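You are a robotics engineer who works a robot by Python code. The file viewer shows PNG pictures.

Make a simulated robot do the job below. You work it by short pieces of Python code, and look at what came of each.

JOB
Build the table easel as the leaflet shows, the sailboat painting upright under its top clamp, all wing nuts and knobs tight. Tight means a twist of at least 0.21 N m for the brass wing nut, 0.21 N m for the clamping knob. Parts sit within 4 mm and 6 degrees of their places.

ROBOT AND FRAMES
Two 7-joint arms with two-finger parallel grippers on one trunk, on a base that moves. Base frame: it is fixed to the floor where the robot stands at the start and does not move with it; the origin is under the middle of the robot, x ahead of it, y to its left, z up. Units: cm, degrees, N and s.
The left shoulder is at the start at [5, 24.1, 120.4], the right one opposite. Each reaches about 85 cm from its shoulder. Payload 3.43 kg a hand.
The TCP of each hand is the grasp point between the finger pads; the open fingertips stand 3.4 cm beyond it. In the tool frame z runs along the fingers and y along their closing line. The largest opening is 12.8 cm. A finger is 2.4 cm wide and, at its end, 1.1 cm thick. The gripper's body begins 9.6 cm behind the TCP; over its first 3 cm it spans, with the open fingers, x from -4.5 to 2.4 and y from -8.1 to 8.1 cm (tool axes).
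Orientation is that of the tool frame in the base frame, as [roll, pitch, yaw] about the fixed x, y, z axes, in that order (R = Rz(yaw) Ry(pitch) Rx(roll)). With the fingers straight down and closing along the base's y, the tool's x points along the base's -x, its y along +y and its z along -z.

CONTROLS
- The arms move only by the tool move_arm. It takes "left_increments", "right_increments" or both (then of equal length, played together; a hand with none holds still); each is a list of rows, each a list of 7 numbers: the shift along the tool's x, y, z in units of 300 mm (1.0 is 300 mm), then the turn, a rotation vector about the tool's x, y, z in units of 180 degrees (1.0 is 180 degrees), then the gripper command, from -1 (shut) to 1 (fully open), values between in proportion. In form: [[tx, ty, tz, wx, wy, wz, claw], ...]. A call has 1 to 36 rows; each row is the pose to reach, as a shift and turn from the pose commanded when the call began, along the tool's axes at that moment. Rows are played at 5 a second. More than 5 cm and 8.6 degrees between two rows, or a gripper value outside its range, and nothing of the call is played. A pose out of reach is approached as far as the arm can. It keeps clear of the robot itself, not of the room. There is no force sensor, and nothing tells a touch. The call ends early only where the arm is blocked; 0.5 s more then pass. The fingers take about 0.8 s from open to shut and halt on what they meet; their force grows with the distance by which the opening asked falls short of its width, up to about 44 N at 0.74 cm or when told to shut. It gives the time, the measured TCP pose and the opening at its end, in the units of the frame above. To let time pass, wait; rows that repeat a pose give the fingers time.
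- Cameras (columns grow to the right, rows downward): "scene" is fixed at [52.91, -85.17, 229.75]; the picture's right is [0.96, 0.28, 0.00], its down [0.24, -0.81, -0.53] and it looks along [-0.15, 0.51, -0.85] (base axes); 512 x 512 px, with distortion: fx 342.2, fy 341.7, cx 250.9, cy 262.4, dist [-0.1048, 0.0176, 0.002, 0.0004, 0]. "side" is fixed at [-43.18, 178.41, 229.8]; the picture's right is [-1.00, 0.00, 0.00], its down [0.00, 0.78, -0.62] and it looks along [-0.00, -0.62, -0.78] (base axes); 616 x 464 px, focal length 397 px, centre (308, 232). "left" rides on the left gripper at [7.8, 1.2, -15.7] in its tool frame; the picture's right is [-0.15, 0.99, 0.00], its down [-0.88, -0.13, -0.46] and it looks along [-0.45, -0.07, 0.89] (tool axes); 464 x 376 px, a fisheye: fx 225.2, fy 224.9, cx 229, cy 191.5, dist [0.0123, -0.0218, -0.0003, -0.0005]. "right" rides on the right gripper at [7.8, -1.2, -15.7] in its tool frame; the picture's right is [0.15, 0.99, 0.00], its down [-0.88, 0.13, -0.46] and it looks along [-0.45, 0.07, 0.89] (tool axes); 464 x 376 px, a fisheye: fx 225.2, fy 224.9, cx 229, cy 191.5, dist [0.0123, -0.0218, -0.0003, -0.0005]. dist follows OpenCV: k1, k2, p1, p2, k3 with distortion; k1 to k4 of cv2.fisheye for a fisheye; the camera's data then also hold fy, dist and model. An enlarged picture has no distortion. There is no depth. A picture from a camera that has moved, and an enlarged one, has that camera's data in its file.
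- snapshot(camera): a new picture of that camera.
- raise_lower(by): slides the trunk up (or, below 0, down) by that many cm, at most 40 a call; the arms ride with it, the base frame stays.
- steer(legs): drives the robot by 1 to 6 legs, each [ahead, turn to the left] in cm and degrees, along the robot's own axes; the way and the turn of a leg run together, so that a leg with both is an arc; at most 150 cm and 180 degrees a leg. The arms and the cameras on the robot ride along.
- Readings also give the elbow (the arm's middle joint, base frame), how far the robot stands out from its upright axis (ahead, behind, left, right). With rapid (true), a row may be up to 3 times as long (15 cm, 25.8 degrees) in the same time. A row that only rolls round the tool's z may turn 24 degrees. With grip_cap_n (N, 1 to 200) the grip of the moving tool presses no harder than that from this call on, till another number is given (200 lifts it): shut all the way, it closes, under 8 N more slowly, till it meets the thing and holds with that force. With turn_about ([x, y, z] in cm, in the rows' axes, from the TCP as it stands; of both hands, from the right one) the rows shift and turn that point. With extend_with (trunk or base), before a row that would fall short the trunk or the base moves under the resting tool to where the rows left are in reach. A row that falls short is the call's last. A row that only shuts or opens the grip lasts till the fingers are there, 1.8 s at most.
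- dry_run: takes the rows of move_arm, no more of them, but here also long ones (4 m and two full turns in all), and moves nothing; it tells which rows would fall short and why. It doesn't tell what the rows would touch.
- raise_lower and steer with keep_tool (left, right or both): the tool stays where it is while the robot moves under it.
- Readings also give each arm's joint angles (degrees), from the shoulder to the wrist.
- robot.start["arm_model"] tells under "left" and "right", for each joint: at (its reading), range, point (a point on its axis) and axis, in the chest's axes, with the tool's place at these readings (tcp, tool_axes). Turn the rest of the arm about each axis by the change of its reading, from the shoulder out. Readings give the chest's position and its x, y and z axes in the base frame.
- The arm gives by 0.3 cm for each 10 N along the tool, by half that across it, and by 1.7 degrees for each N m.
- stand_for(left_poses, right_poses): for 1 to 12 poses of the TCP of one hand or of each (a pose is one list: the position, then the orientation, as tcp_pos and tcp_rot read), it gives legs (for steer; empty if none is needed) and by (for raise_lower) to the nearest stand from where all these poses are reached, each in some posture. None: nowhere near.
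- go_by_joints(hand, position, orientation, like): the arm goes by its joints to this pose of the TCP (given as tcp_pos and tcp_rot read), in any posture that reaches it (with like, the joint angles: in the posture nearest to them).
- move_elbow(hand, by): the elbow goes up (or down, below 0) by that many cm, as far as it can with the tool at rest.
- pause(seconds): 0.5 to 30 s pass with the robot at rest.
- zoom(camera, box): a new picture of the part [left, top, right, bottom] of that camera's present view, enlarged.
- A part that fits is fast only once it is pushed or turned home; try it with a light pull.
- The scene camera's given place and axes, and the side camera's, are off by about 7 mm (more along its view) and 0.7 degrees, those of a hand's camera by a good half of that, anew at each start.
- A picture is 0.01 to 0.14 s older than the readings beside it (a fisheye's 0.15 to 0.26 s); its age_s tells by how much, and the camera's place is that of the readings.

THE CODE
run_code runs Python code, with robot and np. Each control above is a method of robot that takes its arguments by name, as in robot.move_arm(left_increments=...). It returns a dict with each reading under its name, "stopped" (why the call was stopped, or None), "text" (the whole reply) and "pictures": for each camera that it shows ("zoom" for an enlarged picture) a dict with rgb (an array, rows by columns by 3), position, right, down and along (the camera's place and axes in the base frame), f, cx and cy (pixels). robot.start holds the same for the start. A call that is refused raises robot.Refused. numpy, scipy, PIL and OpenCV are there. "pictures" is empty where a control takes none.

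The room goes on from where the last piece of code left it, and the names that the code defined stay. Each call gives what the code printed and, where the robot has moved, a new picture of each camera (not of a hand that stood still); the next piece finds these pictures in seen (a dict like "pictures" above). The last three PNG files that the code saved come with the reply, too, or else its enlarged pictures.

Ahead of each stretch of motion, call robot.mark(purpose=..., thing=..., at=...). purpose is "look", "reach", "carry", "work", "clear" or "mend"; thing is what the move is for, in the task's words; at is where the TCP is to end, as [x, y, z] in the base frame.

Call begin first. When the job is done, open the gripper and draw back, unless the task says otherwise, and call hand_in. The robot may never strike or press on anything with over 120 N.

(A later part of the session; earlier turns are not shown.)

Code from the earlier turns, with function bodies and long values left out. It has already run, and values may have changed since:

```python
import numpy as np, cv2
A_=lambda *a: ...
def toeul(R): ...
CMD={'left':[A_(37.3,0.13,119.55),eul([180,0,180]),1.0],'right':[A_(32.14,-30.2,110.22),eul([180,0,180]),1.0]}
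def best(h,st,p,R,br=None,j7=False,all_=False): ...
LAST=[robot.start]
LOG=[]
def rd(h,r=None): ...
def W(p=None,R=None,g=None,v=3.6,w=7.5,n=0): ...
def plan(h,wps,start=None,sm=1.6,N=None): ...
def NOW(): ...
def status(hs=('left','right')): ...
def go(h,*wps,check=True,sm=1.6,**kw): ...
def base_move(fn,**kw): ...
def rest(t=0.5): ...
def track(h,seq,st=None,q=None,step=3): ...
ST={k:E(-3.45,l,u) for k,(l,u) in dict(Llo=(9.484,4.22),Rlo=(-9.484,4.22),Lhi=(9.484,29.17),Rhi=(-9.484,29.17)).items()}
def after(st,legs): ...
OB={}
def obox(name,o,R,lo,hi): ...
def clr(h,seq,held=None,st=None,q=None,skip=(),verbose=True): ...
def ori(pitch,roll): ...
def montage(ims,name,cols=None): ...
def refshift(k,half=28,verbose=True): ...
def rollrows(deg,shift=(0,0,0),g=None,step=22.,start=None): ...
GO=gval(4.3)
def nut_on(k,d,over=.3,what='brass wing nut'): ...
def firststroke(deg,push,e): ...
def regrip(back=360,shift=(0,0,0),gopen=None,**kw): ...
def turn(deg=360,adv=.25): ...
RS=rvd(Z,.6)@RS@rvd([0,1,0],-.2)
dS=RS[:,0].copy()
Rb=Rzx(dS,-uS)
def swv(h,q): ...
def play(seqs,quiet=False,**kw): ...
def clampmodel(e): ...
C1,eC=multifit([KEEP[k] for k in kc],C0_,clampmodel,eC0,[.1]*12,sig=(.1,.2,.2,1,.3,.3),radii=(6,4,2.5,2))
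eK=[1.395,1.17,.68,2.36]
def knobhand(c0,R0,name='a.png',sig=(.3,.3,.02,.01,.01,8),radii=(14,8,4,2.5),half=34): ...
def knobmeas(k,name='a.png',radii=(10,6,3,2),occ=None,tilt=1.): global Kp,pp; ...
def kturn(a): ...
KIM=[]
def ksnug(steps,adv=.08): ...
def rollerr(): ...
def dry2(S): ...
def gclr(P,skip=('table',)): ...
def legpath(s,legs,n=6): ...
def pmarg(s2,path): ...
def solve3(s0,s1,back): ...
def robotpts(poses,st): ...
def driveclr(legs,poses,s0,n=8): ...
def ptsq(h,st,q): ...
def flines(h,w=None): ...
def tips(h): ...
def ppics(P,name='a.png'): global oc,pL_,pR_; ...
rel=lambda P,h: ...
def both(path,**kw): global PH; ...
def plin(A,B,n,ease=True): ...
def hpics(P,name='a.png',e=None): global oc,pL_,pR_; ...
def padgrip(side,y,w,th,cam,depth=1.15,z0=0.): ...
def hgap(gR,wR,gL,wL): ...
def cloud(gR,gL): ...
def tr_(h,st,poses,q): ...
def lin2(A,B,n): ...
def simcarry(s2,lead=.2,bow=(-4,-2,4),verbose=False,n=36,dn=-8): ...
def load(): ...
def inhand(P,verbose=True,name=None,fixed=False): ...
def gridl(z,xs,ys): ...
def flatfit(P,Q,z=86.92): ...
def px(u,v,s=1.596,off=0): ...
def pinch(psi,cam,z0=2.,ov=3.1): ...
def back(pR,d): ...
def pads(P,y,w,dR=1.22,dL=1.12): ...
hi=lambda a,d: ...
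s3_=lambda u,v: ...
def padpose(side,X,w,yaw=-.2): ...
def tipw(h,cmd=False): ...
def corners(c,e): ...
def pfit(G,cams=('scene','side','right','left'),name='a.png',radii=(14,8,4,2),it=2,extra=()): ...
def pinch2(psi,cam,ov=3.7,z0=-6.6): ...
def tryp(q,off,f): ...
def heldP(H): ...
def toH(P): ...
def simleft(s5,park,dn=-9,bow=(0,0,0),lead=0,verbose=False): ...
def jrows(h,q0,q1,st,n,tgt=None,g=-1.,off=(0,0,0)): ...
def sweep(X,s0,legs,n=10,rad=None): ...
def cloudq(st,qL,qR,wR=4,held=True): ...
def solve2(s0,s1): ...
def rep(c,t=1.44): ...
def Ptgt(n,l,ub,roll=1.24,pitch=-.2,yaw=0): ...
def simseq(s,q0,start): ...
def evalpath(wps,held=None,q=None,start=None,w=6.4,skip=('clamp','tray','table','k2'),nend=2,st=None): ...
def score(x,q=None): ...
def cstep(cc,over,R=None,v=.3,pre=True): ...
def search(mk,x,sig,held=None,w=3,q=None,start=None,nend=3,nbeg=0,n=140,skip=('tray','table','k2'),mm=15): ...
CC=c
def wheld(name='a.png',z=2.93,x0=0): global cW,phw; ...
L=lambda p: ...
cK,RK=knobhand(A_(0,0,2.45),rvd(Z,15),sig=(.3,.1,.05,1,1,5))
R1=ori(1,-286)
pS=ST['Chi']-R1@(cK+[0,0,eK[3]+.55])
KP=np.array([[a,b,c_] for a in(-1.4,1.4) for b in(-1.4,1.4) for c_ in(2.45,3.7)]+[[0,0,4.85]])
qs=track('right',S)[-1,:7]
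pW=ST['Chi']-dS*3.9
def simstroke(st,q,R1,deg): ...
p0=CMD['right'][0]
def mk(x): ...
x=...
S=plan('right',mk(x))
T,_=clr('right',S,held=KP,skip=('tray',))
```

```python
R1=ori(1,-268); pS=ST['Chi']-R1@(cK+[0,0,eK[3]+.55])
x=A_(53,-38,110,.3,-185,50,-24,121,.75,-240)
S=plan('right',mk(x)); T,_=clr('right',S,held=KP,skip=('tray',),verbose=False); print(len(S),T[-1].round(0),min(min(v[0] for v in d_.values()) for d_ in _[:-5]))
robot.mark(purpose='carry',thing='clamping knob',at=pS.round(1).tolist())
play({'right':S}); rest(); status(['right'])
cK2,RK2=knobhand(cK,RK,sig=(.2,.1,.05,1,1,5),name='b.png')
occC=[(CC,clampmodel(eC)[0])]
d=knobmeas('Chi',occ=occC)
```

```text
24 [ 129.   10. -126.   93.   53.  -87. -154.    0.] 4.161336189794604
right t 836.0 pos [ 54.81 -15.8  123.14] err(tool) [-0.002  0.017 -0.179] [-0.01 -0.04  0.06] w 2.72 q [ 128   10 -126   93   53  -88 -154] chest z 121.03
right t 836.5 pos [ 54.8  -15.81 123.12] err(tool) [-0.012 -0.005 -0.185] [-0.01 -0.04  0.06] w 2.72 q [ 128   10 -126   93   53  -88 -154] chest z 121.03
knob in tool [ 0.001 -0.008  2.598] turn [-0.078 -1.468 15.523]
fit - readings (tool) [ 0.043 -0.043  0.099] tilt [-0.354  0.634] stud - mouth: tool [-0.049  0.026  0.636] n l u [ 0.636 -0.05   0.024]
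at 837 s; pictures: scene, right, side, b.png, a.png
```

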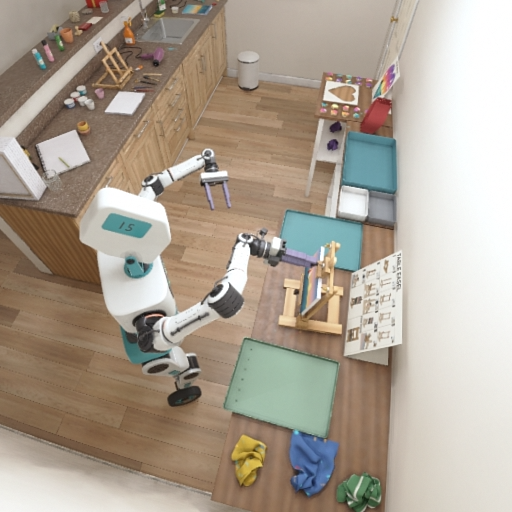

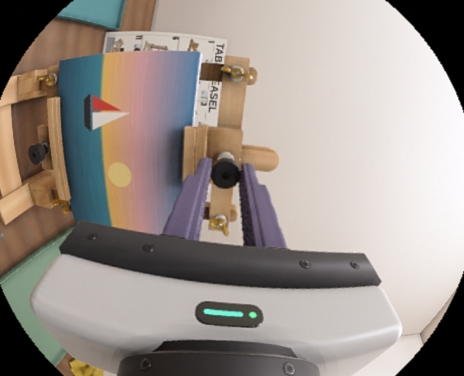

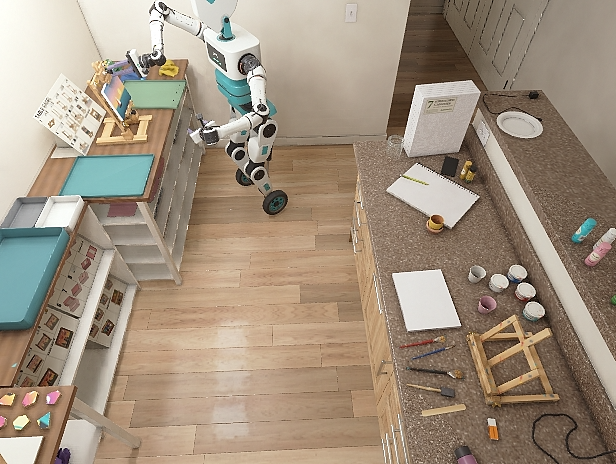

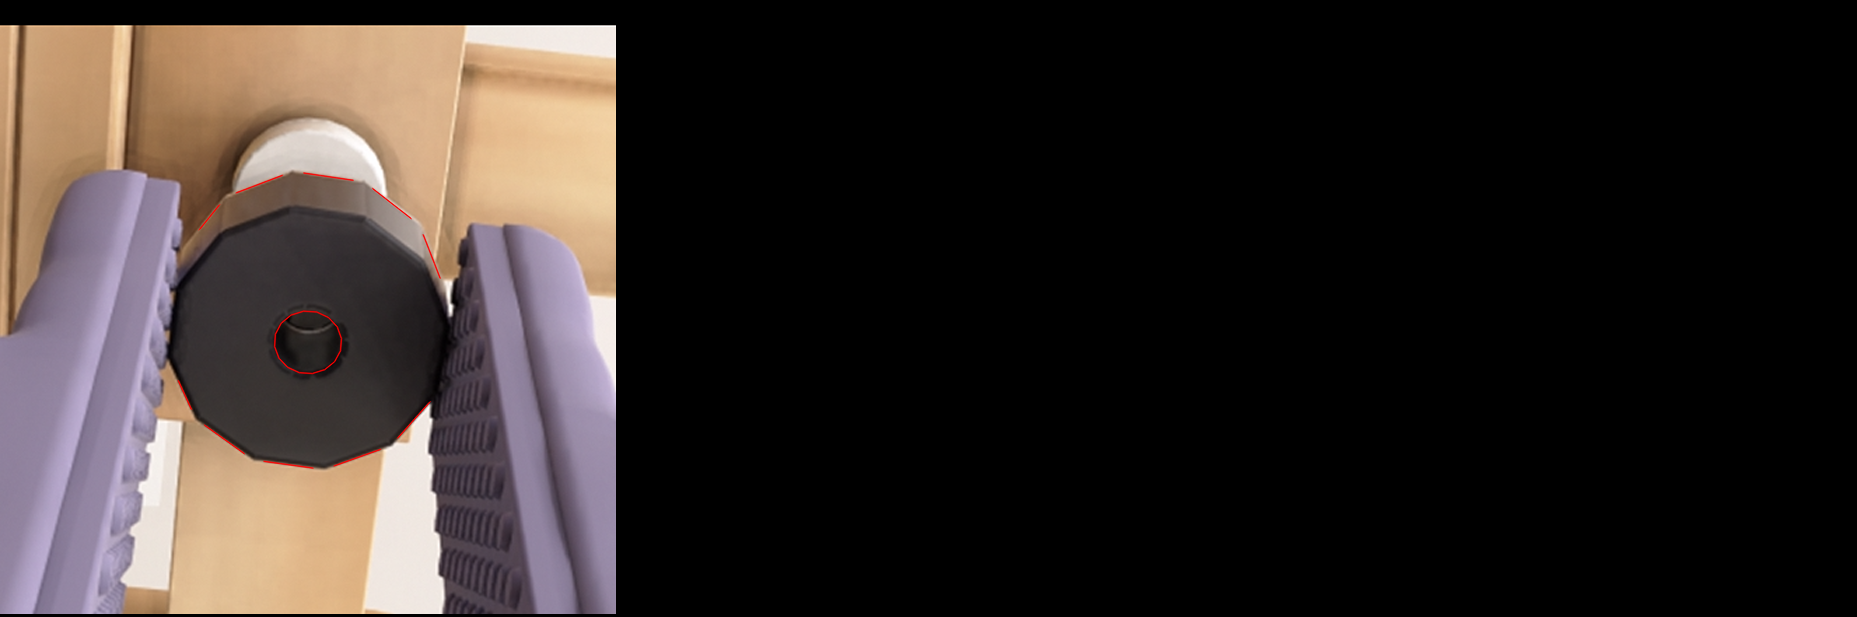

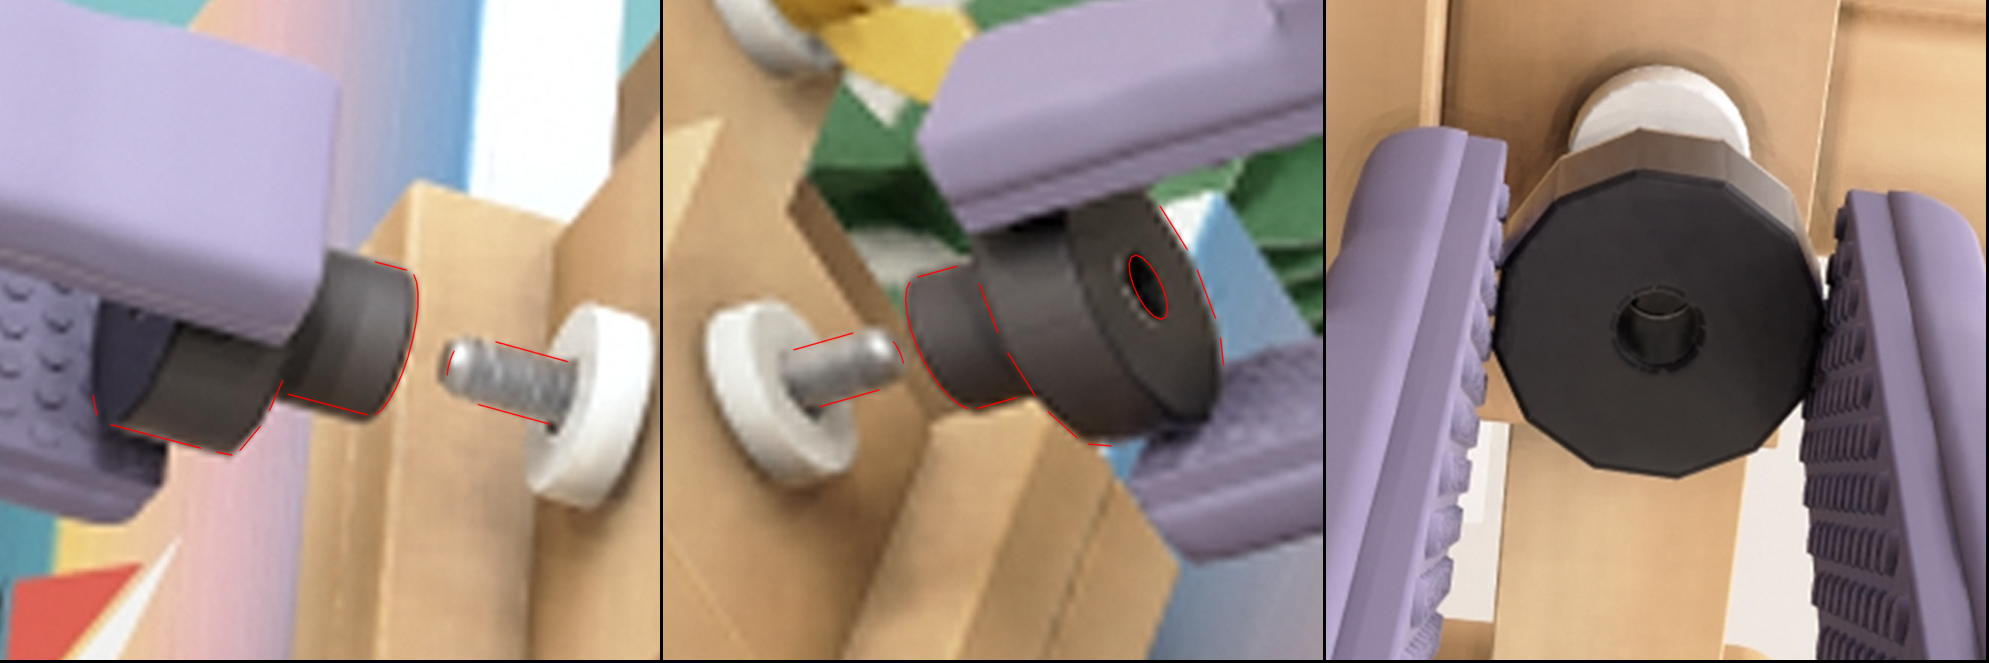

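```python
nut_on('Chi',d,.3,what='clamping knob')
d=knobmeas('Chi',occ=occC); refshift('Ctop'); print(rollerr())
```

```text
right t 838.4 pos [ 55.74 -15.67 122.91] err(tool) [ 0.083 -0.029 -0.148] [-0.21 -0.16 -0.02] w 2.72 q [ 128   10 -126   92   52  -87 -154] chest z 121.03
fit - readings (tool) [ 0.025 -0.065  0.077] tilt [0.503 0.001] stud - mouth: tool [-0.047  0.071 -0.368] n l u [-0.368 -0.049  0.067]
Ctop shift (n,l,u) [ 0.019  0.023 -0.014] [0.98, 0.98] 0.2
(array([-0.31, -0.16, -0.02]), array([ 0.08, -0.04, -0.1 ]))
at 839 s; pictures: scene, right, side, a.png
```

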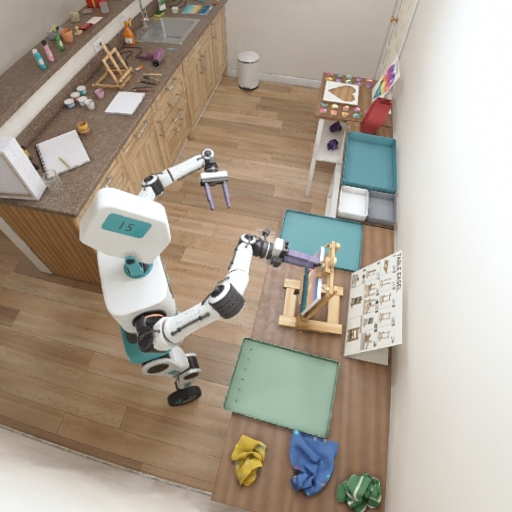

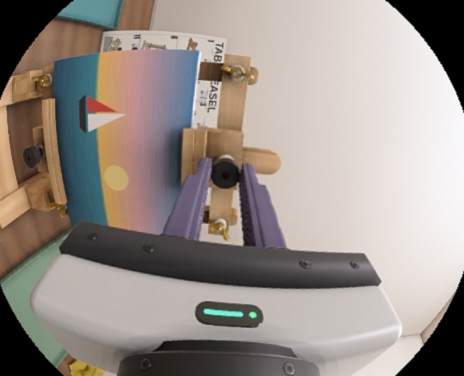

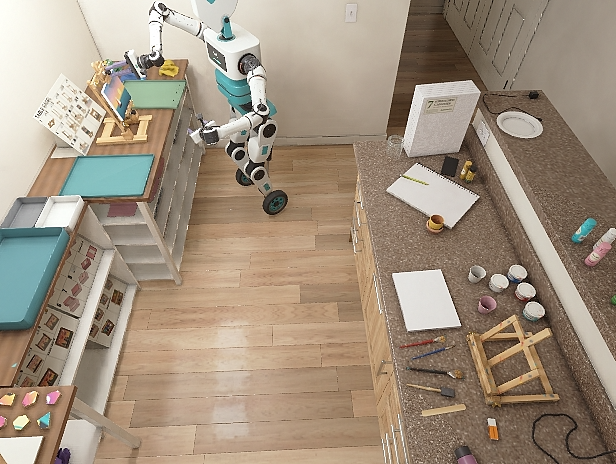

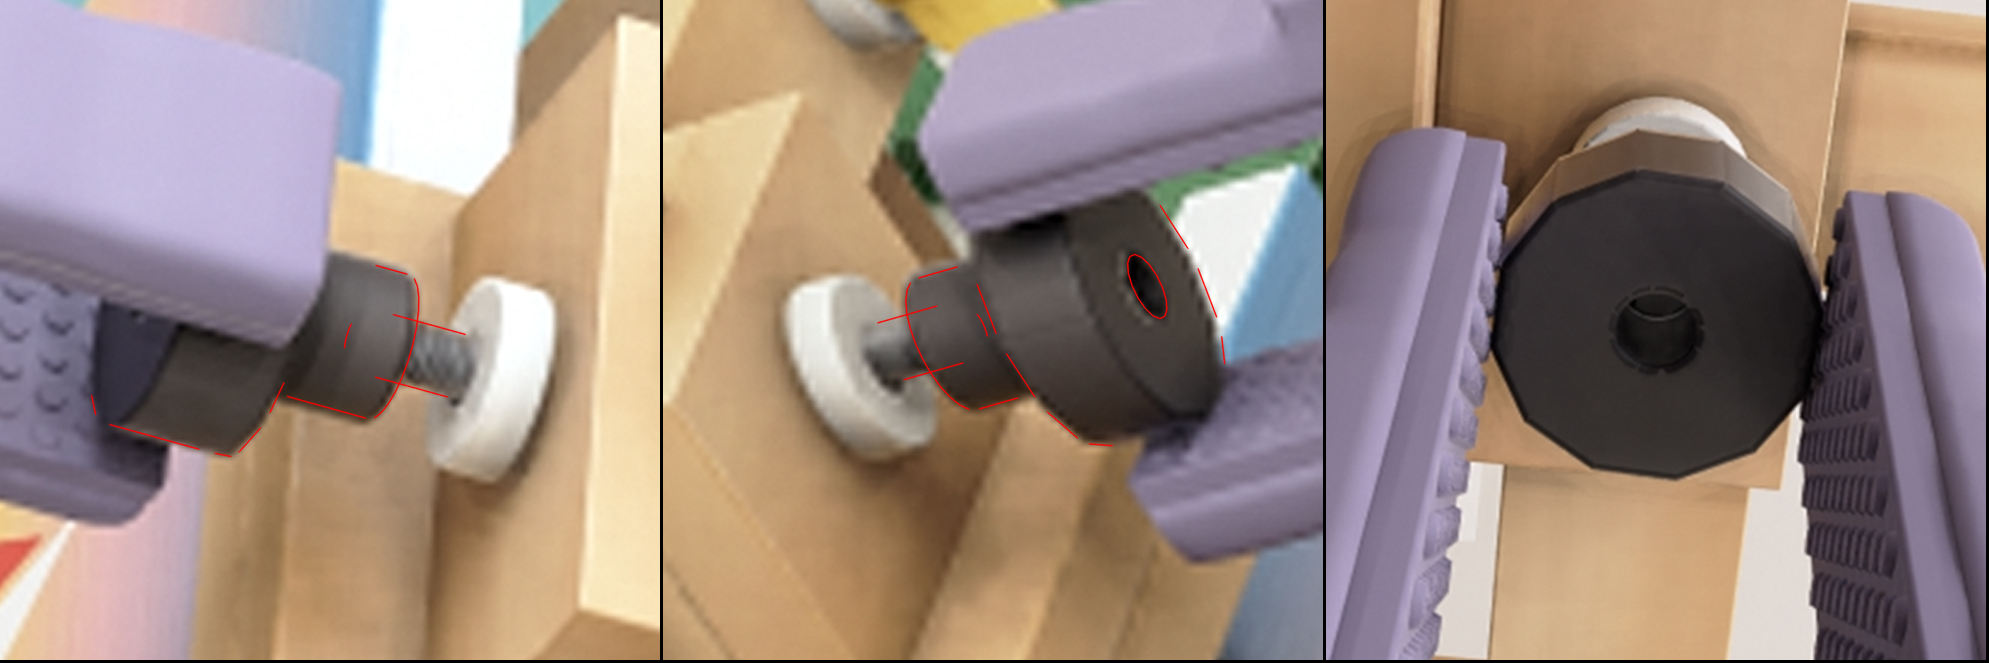

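```python
p,R,g=CMD['right']
go('right',W(p+R@A_(-.04,.06,.45),v=.22),sm=1); rest()
d=knobmeas('Chi',occ=occC); refshift('Ctop'); print(rollerr()); print(RS.T@(rd('right')[0]-ST['Chi']),RS.T@(CMD['right'][0]-ST['Chi']))
```

```text
right t 840.0 pos [ 56.19 -15.63 122.82] err(tool) [ 0.119 -0.077 -0.138] [-0.21 -0.06 -0.04] w 2.72 q [ 128   11 -127   92   52  -86 -155] chest z 121.04
fit - readings (tool) [-0.008 -0.016  0.129] tilt [ 0.047 -0.031] stud - mouth: tool [-0.023 -0.006 -0.827] n l u [-0.827 -0.024 -0.01 ]
Ctop shift (n,l,u) [-0.045 -0.006 -0.003] [0.99, 0.98] 0.1
(array([-0.21,  0.03, -0.06]), array([ 0.12, -0.08, -0.14]))
[-4.121 -0.033  0.024] [-3.983 -0.154  0.096]
at 841 s; pictures: scene, right, side, a.png
```

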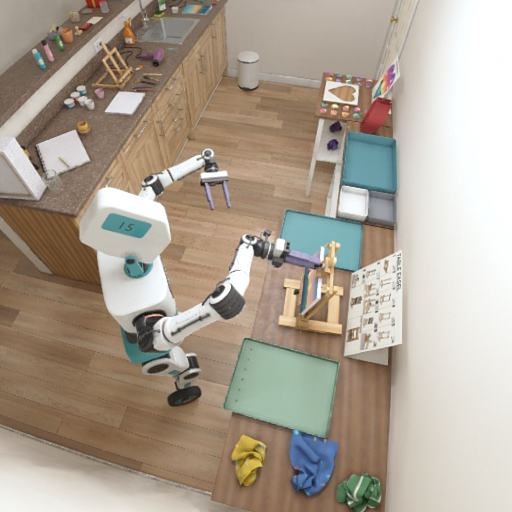

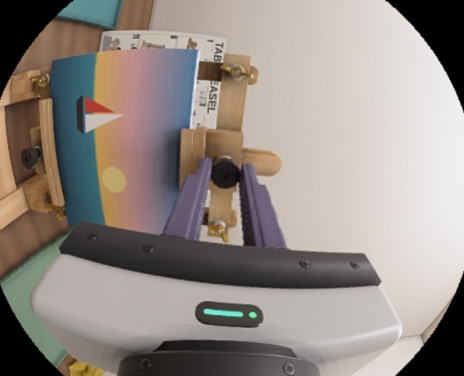

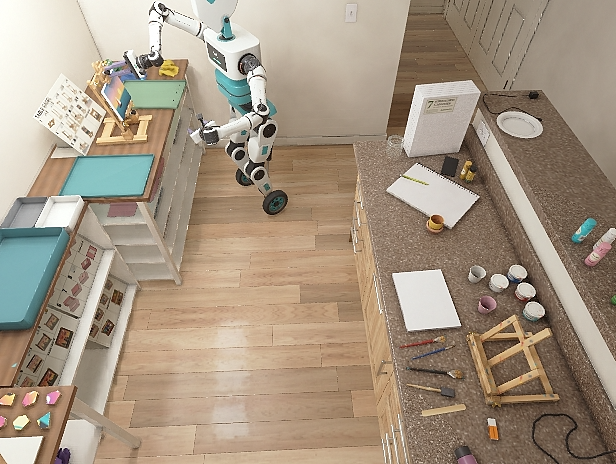

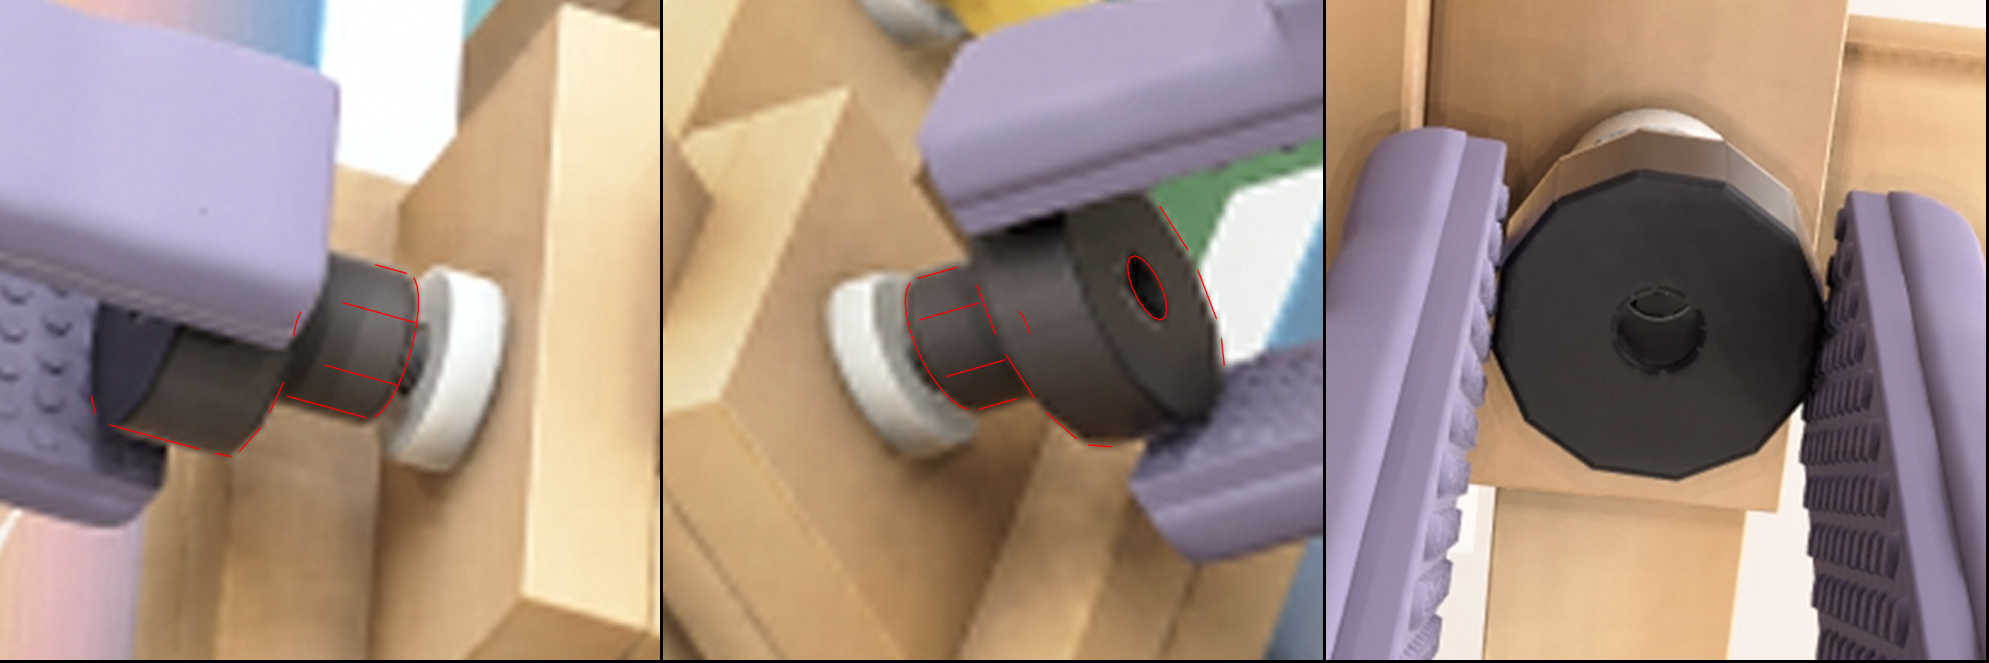

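```python
cK=A_(.04,-.015,2.55)
p,R,g=CMD['right']; p1=ST['Chi']+RS@A_(-3.99,-.06,.02)
old=CMD['right']; CMD['right']=[p1,R,g]; S=firststroke(360,.03,cK); CMD['right']=old
print(dry2({'right':S}))
robot.mark(purpose='work',thing='clamping knob',at=S[-1][0].round(1).tolist())
play({'right':S}); rest()
d=knobmeas('Chi',occ=occC); refshift('Ctop'); print(rollerr(),kturn(0)); print(RS.T@(rd('right')[0]-ST['Chi']),RS.T@(CMD['right'][0]-ST['Chi']))
```

```text
every row is in reach
right t 844.4 pos [ 56.18 -15.52 122.69] err(tool) [ 0.133 -0.128 -0.231] [-0.41 -0.21 -0.21] w 2.72 q [  66    6  -46   91  -24 -103  145] chest z 121.07
fit - readings (tool) [-0.058  0.125  0.075] tilt [ 1.476 -0.571] stud - mouth: tool [-0.047  0.037 -0.863] n l u [-0.863 -0.048  0.029]
Ctop shift (n,l,u) [-0.11   0.016 -0.002] [0.98, 0.97] 0.2
(array([-0.41, -0.06, -0.04]), array([ 0.14, -0.13, -0.26])) 14.55004970148939
[-4.12   0.081 -0.109] [-3.86 -0.06  0.02]
at 845 s; pictures: scene, side, a.png
```

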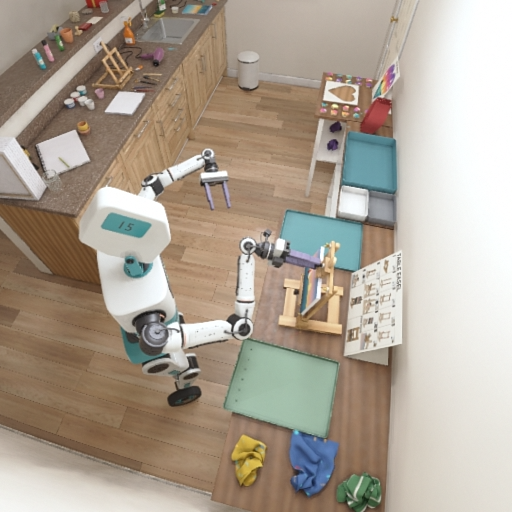

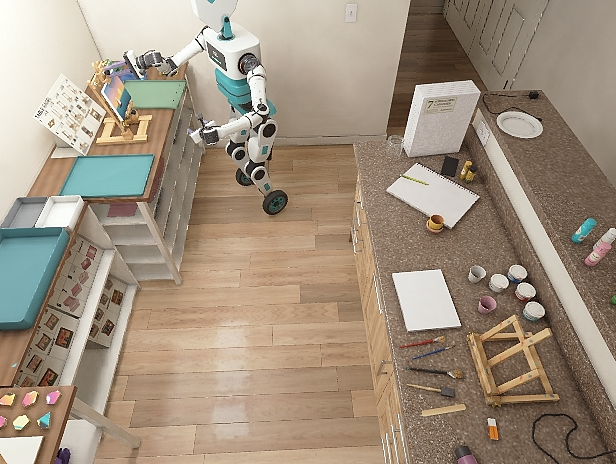

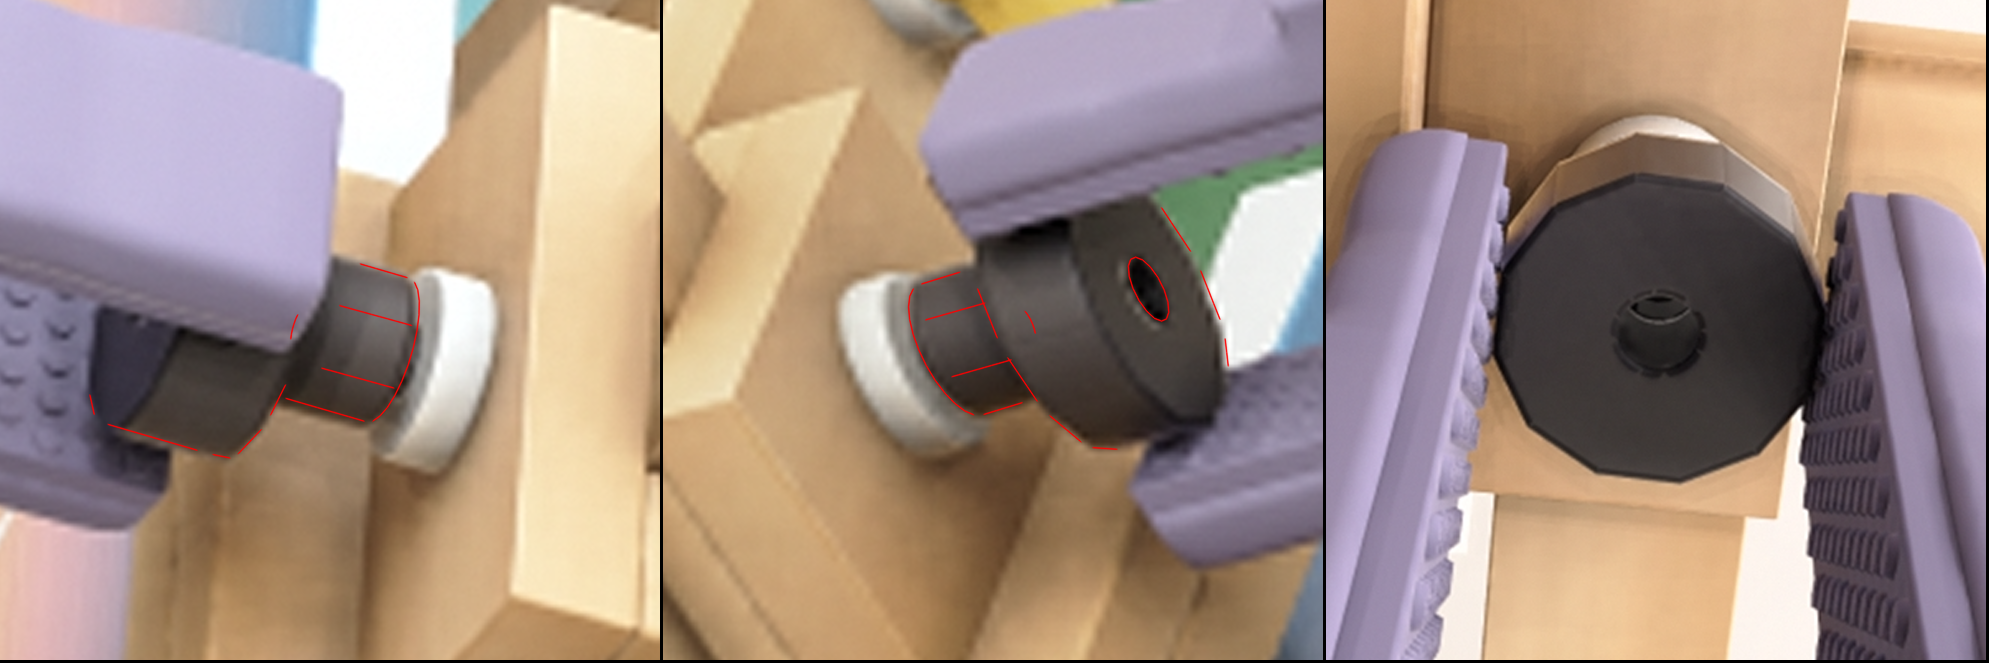

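```python
w=regrip(360); rest(.5); print('w',w,kturn(0),rollerr()); refshift('Ctop')
d=knobmeas('Chi',occ=occC,name='b.png'); print(RS.T@(rd('right')[0]-ST['Chi']),RS.T@(CMD['right'][0]-ST['Chi']))
```

```text
right t 850.5 pos [ 56.2  -15.51 122.68] err(tool) [ 0.141 -0.133 -0.209] [-0.31 -0.01 -0.25] w 2.72 q [ 128   10 -128   91   52  -85 -154] chest z 121.09
w 2.72 14.854899854305897 (array([-0.31, -0.01, -0.25]), array([ 0.13, -0.14, -0.22]))
Ctop shift (n,l,u) [-0.132 -0.004  0.005] [0.99, 0.96] 0.2
fit - readings (tool) [-0.077  0.106  0.018] tilt [0.174 0.33 ] stud - mouth: tool [-0.051  0.004 -0.848] n l u [-0.848 -0.051 -0.003]
[-4.079  0.077 -0.11 ] [-3.86 -0.06  0.02]
at 851 s; pictures: scene, side, b.png
```

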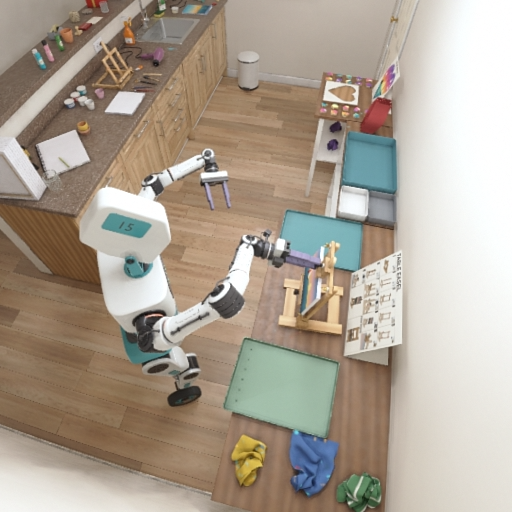

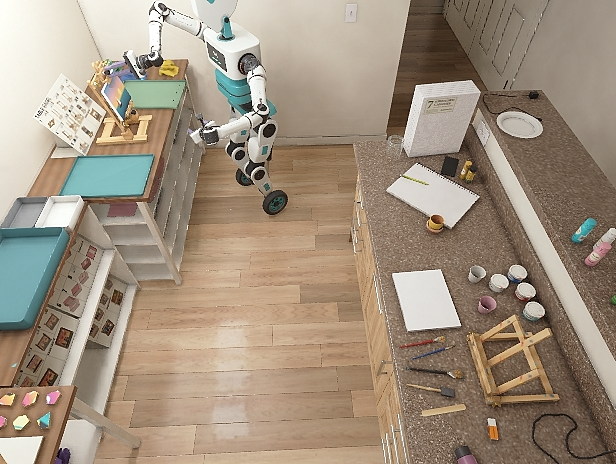

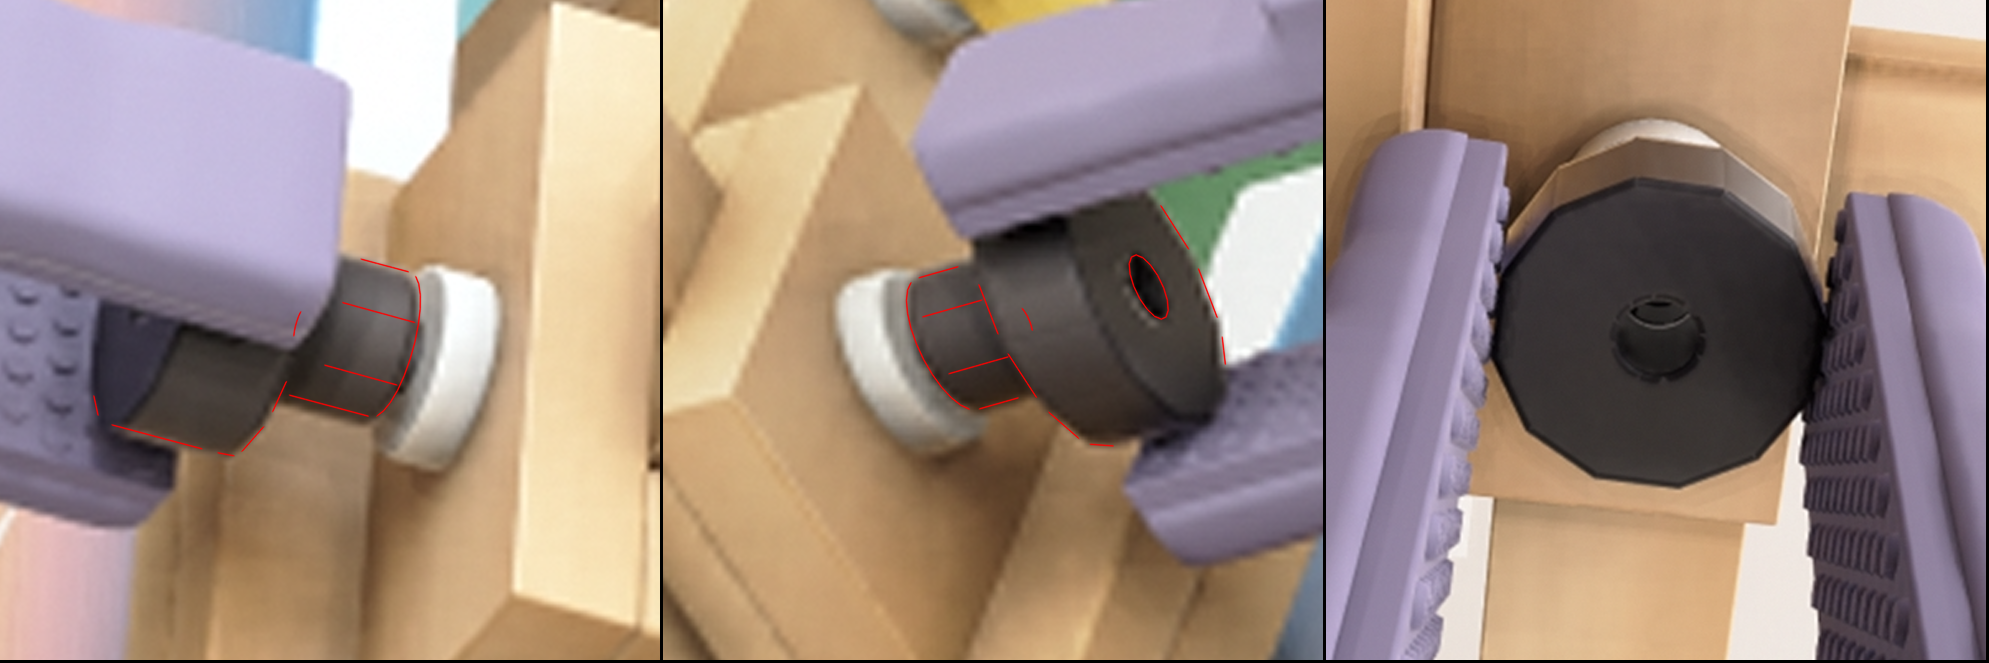

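```python
w=turn(360,adv=.1); rest(.5); print('w',w,kturn(0),rollerr()); refshift('Ctop')
d=knobmeas('Chi',occ=occC,name='b.png'); print(RS.T@(rd('right')[0]-ST['Chi']),RS.T@(CMD['right'][0]-ST['Chi']))
w=regrip(360,grip_cap_n=10); rest(.5); print('w',w,kturn(0),rollerr()); refshift('Ctop')
d=knobmeas('Chi',occ=occC,name='a.png'); print(RS.T@(rd('right')[0]-ST['Chi']),RS.T@(CMD['right'][0]-ST['Chi']))
```

```text
right t 854.6 pos [ 56.44 -15.46 122.7 ] err(tool) [ 0.17  -0.061 -0.075] [-0.21 -0.09 -0.14] w 2.72 q [  66    6  -45   91  -24 -102  145] chest z 121.17
w 2.72 13.934209415548864 (array([-0.21, -0.09, -0.14]), array([ 0.17, -0.06, -0.07]))
Ctop shift (n,l,u) [-0.138 -0.003  0.008] [0.99, 0.95] 0.2
fit - readings (tool) [-0.105  0.036 -0.147] tilt [0.127 0.408] stud - mouth: tool [-0.057  0.002 -0.937] n l u [-0.937 -0.055 -0.003]
[-3.826  0.111 -0.033] [-3.76 -0.06  0.02]
right t 861.1 pos [ 56.37 -15.47 122.65] err(tool) [ 0.164 -0.125 -0.133] [-0.31 -0.18 -0.11] w 2.73 q [ 128   10 -128   91   52  -85 -154] chest z 121.14
w 2.73 12.604915848818736 (array([-0.31, -0.18, -0.11]), array([ 0.17, -0.13, -0.14]))
Ctop shift (n,l,u) [-0.179 -0.002 -0.013] [0.98, 0.97] 0.2
fit - readings (tool) [-0.099  0.099 -0.109] tilt [0.595 0.172] stud - mouth: tool [-0.048  0.021 -0.897] n l u [-0.897 -0.046  0.015]
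[-3.903  0.11  -0.101] [-3.76 -0.06  0.02]
at 862 s; pictures: scene, side, b.png, a.png
```

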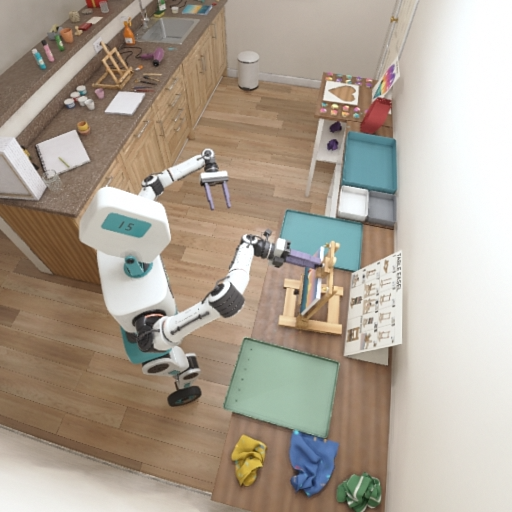

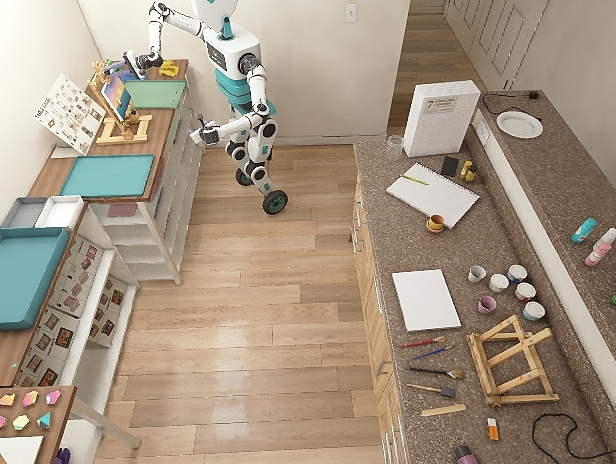

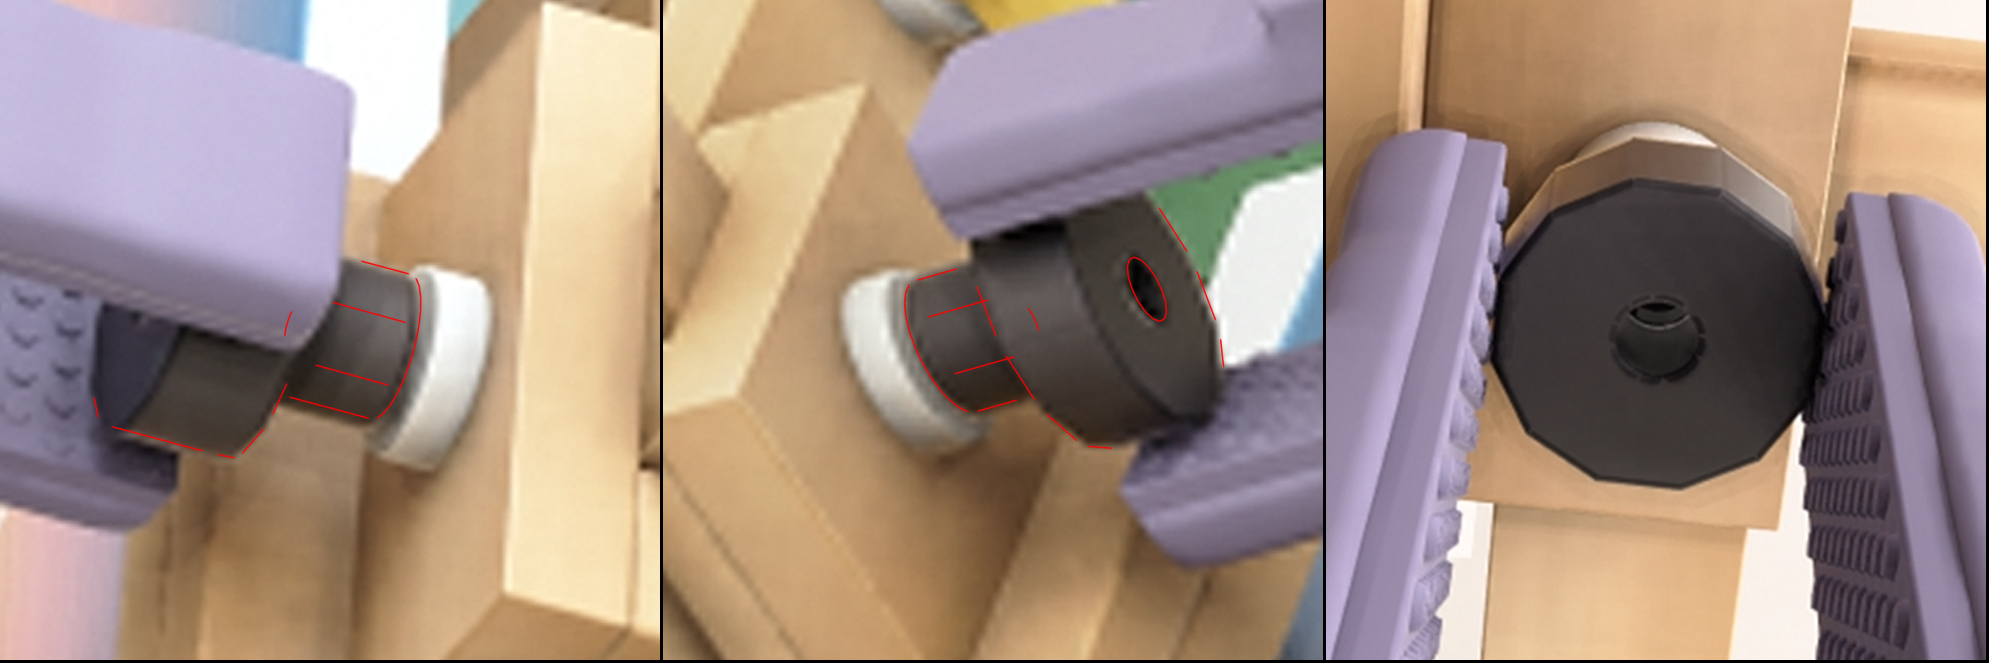

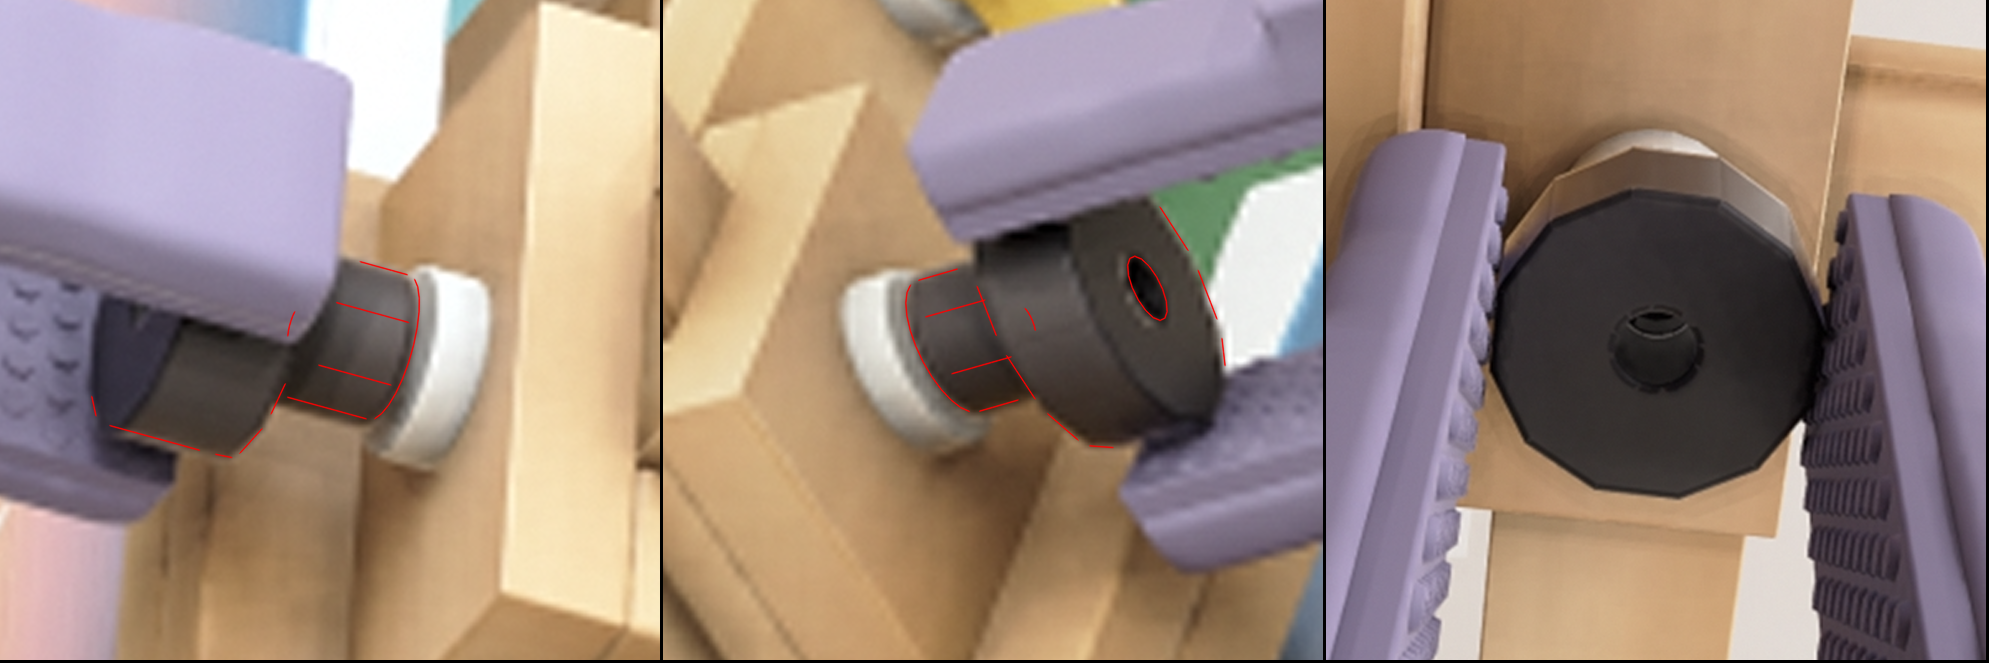

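```python
cK=A_(-.05,0,2.42); print(kturn(0))
ok=ksnug([80,70,70,70,70],adv=.1); print(ok); refshift('Ctop')
montage(KIM,'b.png',3)
d=knobmeas('Chi',occ=occC,name='a.png'); print(RS.T@(rd('right')[0]-ST['Chi']),RS.T@(CMD['right'][0]-ST['Chi']))
```

```text
14.458297935482804
80 w 2.75 roll err 0.0 knob in grip 13.6 q7 -83
150 w 2.75 roll err 0.02 knob in grip 14.1 q7 -23
220 w 2.73 roll err 0.1 knob in grip 14.7 q7 36
290 w 2.73 roll err -0.05 knob in grip 13.9 q7 91
360 w 2.73 roll err 0.19 knob in grip 12.8 q7 146
False
Ctop shift (n,l,u) [-0.202 -0.012 -0.019] [0.98, 0.95] 0.2
fit - readings (tool) [-0.034 -0.012  0.101] tilt [0.449 0.634] stud - mouth: tool [ 0.043  0.048 -1.029] n l u [-1.029  0.036  0.041]
[-3.852 -0.007 -0.059] [-3.66 -0.06  0.02]
at 870 s; pictures: scene, side, b.png, a.png
```

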